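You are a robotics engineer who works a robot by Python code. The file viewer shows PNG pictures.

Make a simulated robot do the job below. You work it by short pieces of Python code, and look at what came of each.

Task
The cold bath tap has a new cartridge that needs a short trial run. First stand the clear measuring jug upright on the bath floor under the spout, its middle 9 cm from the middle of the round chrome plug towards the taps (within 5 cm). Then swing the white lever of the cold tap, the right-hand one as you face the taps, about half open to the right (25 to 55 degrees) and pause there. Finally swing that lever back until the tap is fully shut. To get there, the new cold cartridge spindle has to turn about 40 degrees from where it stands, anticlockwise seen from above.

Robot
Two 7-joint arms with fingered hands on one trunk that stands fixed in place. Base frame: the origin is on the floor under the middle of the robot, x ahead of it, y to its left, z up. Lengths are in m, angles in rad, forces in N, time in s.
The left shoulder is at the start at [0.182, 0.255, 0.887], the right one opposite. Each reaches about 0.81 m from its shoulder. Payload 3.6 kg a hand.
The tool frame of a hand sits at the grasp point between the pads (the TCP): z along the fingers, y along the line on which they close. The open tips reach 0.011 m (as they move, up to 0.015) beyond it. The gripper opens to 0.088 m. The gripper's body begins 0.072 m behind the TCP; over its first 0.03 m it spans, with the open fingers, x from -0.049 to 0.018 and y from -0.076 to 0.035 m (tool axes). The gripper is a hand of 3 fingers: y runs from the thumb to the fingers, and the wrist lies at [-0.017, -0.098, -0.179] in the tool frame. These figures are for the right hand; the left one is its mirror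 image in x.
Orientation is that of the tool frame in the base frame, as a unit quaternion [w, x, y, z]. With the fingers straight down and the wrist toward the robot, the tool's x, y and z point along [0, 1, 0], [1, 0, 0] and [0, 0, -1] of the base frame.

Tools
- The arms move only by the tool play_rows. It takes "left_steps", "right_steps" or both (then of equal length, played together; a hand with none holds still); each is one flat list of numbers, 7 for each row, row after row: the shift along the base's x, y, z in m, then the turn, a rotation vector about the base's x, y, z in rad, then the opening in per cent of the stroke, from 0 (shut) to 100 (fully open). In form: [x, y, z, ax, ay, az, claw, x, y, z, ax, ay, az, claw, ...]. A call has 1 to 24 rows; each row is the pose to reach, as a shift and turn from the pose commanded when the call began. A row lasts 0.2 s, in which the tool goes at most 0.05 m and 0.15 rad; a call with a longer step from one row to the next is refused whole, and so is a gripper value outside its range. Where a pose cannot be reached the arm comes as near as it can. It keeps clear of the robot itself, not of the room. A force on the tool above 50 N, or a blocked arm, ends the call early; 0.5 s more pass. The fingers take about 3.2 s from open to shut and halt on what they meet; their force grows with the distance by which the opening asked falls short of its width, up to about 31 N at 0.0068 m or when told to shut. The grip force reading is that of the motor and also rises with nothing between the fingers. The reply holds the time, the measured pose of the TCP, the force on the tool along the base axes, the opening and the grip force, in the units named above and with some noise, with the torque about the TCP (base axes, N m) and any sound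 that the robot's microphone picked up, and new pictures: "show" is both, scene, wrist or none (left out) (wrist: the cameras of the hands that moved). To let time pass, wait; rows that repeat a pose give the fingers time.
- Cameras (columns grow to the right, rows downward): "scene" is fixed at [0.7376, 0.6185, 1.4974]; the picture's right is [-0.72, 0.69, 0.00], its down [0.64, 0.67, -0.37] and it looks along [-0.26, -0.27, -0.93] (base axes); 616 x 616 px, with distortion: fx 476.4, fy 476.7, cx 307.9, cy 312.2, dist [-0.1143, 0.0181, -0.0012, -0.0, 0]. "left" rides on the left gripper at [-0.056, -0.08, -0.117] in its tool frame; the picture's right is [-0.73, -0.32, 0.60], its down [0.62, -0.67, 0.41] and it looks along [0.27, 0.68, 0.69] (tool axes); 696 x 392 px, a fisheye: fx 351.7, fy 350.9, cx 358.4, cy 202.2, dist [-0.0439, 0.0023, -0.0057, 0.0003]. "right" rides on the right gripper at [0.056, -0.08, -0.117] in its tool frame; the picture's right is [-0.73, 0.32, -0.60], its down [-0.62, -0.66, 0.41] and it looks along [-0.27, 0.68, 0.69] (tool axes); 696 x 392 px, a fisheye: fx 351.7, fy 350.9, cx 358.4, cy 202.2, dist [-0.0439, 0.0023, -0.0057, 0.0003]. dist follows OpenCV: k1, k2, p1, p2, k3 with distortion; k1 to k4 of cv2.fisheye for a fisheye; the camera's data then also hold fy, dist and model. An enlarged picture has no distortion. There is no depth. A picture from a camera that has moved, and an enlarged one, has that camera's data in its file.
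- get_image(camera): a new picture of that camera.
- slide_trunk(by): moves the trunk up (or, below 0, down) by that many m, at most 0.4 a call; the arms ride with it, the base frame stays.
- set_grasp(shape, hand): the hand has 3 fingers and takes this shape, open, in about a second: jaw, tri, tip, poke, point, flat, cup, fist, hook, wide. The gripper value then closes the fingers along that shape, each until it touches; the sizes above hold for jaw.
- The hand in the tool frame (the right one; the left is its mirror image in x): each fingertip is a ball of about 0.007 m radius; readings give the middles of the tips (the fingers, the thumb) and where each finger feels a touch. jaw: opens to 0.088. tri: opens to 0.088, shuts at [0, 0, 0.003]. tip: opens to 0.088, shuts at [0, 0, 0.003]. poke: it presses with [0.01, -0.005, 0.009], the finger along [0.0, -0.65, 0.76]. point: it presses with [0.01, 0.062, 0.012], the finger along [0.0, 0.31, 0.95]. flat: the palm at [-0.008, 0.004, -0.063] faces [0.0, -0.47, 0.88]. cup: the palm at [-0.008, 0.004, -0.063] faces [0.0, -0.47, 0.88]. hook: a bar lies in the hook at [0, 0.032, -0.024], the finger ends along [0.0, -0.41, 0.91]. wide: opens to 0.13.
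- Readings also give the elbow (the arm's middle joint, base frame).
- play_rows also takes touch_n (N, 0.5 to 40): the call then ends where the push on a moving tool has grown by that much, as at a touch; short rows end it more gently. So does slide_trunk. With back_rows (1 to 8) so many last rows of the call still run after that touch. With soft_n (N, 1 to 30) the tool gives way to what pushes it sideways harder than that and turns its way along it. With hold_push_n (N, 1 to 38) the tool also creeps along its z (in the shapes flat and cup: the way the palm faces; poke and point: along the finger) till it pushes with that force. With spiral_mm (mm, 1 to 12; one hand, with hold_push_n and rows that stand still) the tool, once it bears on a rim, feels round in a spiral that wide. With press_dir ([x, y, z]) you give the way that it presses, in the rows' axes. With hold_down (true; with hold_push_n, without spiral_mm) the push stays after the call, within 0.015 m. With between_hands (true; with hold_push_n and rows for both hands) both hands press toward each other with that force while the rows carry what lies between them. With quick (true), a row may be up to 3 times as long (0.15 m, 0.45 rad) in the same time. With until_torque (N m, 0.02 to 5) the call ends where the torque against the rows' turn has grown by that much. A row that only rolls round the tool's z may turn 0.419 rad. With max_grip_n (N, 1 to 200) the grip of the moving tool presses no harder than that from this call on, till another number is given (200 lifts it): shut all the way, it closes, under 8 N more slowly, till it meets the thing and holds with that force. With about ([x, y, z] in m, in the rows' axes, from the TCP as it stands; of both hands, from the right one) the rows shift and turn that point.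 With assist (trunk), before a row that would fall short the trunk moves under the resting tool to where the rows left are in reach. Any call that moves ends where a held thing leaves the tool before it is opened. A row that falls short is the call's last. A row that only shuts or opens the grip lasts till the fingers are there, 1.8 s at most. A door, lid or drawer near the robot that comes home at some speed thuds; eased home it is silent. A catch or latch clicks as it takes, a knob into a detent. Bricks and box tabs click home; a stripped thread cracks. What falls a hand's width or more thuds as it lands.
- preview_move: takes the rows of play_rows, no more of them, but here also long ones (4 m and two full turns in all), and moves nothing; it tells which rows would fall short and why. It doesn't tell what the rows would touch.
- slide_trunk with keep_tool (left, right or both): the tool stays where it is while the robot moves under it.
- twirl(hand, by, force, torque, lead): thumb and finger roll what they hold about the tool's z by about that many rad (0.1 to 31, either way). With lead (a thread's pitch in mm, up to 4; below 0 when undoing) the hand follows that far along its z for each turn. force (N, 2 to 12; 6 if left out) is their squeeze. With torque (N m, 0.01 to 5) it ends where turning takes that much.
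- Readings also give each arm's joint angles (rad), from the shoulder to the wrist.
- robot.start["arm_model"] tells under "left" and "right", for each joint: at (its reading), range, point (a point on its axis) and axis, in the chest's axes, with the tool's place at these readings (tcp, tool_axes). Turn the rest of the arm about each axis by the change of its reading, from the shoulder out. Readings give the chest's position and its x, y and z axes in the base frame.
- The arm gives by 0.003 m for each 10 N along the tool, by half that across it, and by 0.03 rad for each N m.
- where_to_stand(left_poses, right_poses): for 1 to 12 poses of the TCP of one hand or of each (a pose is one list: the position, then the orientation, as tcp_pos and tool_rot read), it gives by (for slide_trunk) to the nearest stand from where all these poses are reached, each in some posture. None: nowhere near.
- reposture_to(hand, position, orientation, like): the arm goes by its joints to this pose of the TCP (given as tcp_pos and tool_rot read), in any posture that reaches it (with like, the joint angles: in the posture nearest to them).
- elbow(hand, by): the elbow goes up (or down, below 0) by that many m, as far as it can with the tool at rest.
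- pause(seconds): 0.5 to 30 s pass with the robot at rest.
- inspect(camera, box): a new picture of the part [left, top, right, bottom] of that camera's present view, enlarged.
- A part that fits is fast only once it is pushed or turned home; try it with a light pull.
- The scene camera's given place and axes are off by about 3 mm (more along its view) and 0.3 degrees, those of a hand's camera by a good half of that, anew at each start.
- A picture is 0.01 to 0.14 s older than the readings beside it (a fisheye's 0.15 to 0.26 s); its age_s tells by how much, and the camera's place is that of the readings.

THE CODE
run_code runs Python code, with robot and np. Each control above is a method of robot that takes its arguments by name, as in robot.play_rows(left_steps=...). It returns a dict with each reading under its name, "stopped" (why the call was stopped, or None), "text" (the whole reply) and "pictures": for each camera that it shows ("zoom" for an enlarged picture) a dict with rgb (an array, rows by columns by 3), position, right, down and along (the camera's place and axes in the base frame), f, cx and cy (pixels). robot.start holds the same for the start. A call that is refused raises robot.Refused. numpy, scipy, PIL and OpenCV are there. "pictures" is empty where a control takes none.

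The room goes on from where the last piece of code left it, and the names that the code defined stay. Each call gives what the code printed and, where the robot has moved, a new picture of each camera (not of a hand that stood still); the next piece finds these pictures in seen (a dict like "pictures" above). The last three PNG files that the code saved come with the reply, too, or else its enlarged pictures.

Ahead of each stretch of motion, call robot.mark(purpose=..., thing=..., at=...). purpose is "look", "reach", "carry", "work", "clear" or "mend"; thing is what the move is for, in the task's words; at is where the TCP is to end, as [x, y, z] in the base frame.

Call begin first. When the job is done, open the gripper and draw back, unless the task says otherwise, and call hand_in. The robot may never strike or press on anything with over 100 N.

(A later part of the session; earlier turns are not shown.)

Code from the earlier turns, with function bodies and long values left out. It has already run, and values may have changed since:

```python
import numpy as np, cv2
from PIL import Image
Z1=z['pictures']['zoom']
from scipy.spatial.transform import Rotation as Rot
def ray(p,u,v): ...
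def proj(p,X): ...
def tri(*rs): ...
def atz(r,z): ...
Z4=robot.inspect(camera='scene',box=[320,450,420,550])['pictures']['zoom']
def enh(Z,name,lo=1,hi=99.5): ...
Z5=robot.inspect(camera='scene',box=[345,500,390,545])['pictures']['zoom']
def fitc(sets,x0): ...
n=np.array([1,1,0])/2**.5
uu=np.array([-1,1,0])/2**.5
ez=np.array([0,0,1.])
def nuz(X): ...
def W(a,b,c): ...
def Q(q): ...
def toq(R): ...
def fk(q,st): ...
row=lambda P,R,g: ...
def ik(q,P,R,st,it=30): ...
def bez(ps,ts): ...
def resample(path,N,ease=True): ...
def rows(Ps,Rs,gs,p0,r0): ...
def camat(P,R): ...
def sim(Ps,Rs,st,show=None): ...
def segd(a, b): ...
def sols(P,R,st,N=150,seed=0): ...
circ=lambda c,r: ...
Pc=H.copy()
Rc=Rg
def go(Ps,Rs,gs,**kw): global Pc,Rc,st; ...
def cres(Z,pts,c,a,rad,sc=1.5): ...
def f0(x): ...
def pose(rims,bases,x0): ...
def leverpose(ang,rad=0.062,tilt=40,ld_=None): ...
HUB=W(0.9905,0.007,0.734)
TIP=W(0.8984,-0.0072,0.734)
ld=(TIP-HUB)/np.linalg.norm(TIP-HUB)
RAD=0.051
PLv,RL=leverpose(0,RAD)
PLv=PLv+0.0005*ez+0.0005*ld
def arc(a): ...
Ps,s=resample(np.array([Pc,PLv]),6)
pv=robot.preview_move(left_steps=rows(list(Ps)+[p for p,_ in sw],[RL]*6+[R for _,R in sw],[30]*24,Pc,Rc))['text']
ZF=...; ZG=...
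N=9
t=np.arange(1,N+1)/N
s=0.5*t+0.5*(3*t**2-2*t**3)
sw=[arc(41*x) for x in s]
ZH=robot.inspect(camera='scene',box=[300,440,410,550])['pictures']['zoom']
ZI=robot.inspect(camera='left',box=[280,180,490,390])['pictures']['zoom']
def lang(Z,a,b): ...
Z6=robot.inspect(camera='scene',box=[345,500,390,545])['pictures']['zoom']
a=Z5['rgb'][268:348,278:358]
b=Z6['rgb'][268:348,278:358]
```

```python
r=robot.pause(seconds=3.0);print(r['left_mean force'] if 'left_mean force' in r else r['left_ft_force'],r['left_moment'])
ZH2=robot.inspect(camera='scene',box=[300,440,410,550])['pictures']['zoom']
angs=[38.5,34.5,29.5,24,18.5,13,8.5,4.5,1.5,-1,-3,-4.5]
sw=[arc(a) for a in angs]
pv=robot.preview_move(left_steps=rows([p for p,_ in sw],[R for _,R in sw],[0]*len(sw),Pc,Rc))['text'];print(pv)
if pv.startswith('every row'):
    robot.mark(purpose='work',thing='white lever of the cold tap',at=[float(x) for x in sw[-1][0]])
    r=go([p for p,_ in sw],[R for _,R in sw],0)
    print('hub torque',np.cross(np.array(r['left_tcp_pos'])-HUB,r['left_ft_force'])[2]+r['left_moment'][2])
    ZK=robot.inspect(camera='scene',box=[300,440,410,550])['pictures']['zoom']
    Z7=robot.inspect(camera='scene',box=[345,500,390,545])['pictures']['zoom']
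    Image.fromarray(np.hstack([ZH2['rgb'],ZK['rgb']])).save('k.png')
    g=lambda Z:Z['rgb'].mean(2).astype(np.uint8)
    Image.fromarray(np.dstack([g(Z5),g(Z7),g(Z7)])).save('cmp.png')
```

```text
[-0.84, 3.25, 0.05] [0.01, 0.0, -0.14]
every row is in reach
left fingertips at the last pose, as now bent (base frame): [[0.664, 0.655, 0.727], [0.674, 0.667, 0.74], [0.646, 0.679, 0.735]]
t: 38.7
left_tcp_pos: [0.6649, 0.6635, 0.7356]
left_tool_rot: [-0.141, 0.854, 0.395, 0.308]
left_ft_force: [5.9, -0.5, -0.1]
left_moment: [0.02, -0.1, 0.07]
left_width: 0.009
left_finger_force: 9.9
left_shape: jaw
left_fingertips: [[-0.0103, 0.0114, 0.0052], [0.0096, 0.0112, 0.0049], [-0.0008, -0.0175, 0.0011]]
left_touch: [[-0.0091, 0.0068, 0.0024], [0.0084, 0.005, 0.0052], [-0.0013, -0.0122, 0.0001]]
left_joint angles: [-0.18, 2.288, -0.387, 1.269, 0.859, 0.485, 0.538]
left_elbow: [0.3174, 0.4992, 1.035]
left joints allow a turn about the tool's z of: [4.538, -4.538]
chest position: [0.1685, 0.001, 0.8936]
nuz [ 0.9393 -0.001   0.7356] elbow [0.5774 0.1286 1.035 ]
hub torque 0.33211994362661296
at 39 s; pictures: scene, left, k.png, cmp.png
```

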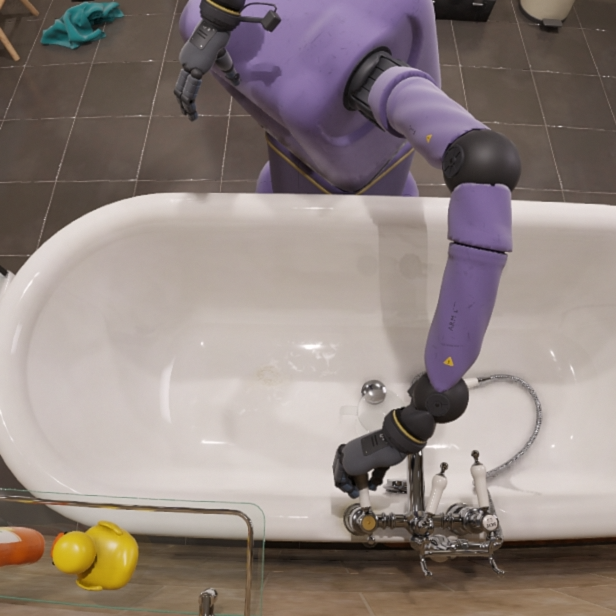

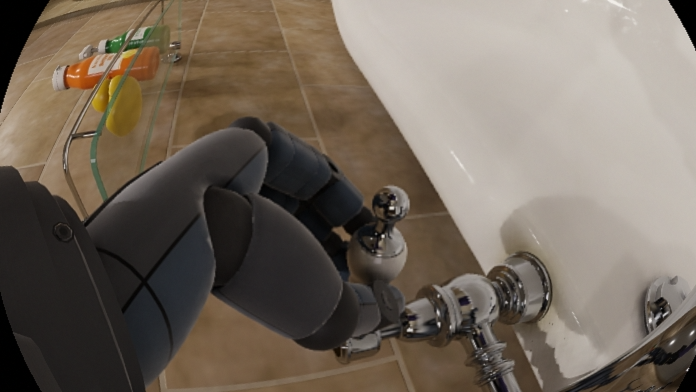

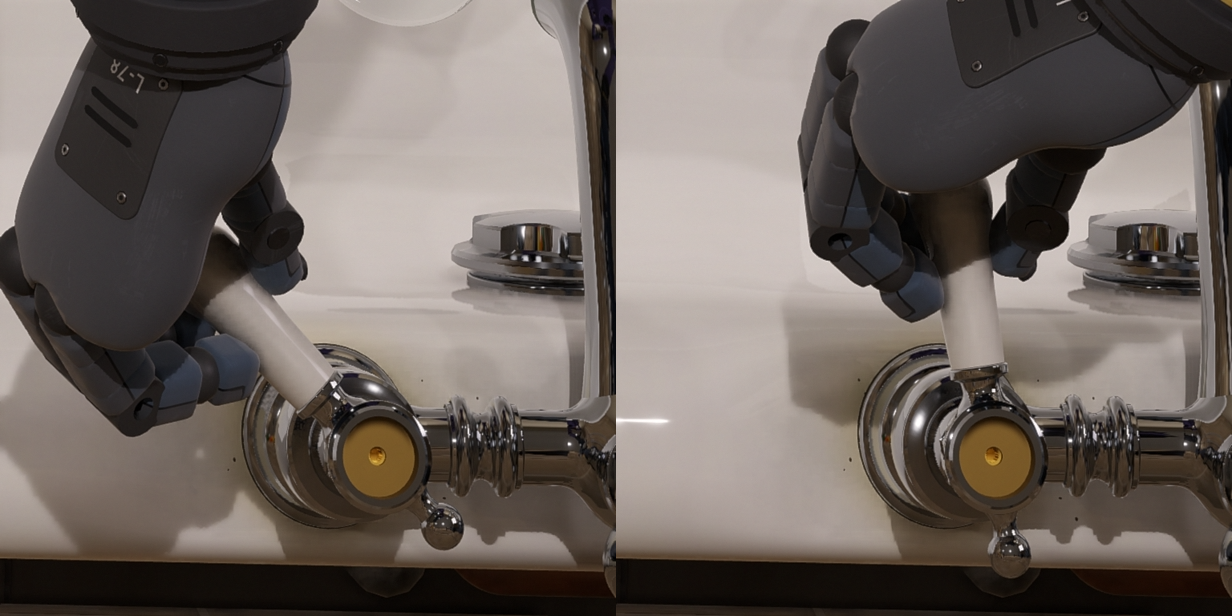

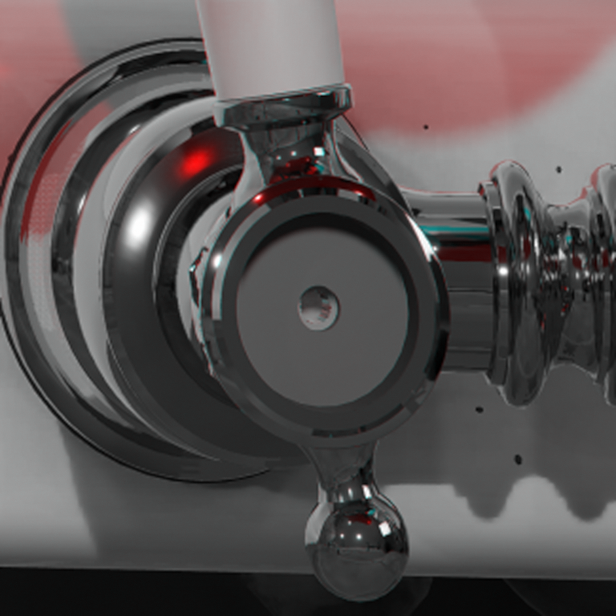

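```python
back=-Rc.apply([0,0,1.])
END=W(0.78,0.0,0.84)
path=bez([Pc,Pc+back*0.09,END],np.linspace(0,1,100))
Ps,s=resample(path,9)
Ps=[Pc.copy()]+list(Ps);gs=[45]+list(np.linspace(51,100,9))
pv=robot.preview_move(left_steps=rows(Ps,[Rc]*10,gs,Pc,Rc))['text'];print(pv)
if pv.startswith('every row'):
    robot.mark(purpose='clear',thing='white lever of the cold tap',at=[float(x) for x in END])
    r=go(Ps,Rc,gs)
    Z8=robot.inspect(camera='scene',box=[320,410,520,610])['pictures']['zoom']
    Image.fromarray(np.dstack([g(Z1),g(Z8),g(Z8)])).save('cmp.png')
    Z9=robot.inspect(camera='right',box=[0,130,110,240])['pictures']['zoom']
    Image.fromarray(Z9['rgb']).save('j.png')
```

```text
every row is in reach
left fingertips at the last pose, as now bent (base frame): [[0.557, 0.541, 0.83], [0.567, 0.552, 0.843], [0.539, 0.563, 0.838]]
t: 42.9
left_tcp_pos: [0.5518, 0.5506, 0.841]
left_tool_rot: [-0.143, 0.855, 0.392, 0.309]
left_ft_force: [-0.7, -0.2, -0.3]
left_moment: [-0.02, 0.0, -0.01]
left_width: 0.0828
left_finger_force: 0.1
left_shape: jaw
left_fingertips: [[-0.0093, 0.0511, 0.0041], [0.0104, 0.0513, 0.0035], [0.0003, -0.0516, 0.001]]
left_joint angles: [0.557, 2.555, -0.682, 1.995, 0.63, 0.257, 0.719]
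left_elbow: [0.1752, 0.4429, 1.1389]
left joints allow a turn about the tool's z of: [4.887, -2.094]
chest position: [0.1667, 0.0012, 0.8958]
nuz [ 0.7795 -0.0008  0.841 ] elbow [0.4371 0.1893 1.1389]
at 43 s; pictures: scene, left, cmp.png, j.png
```

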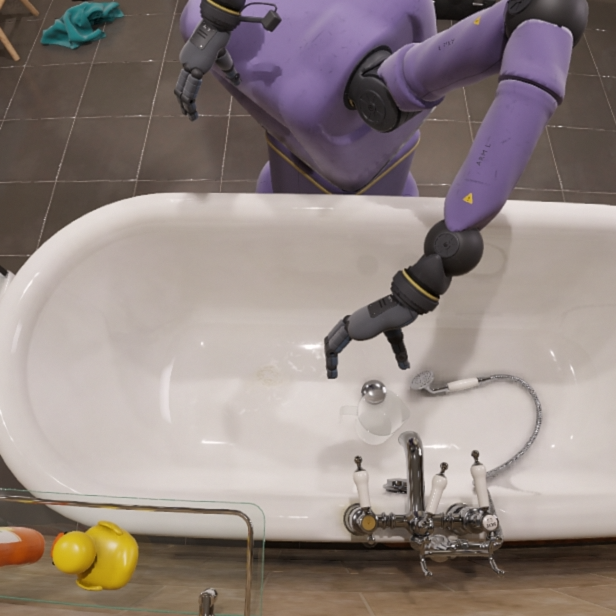

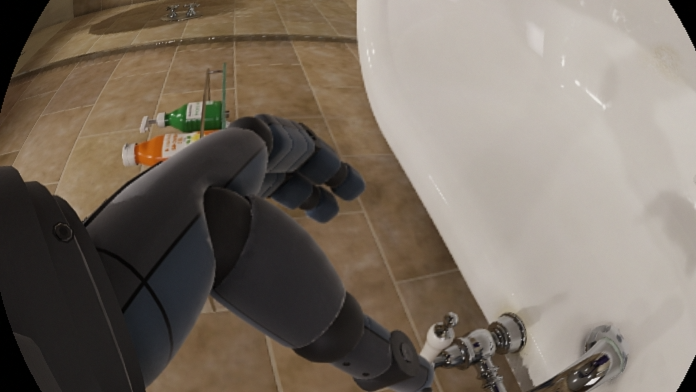

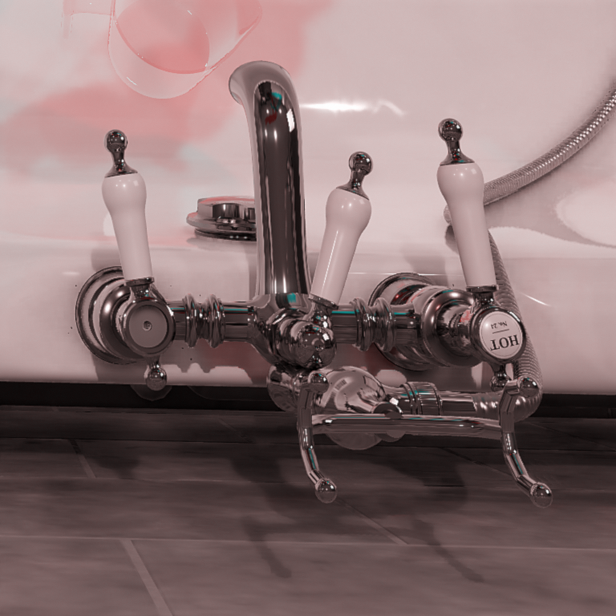

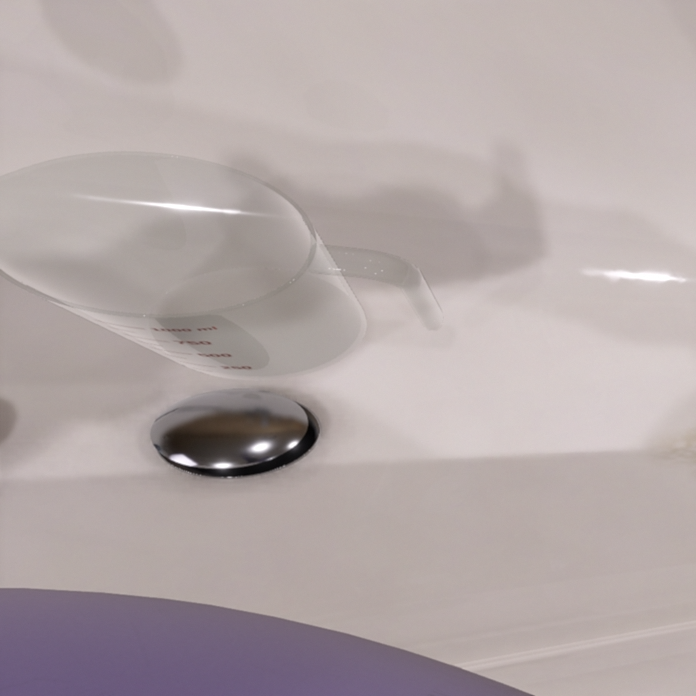

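Request:
hand_in()

```text
Handed in.
```

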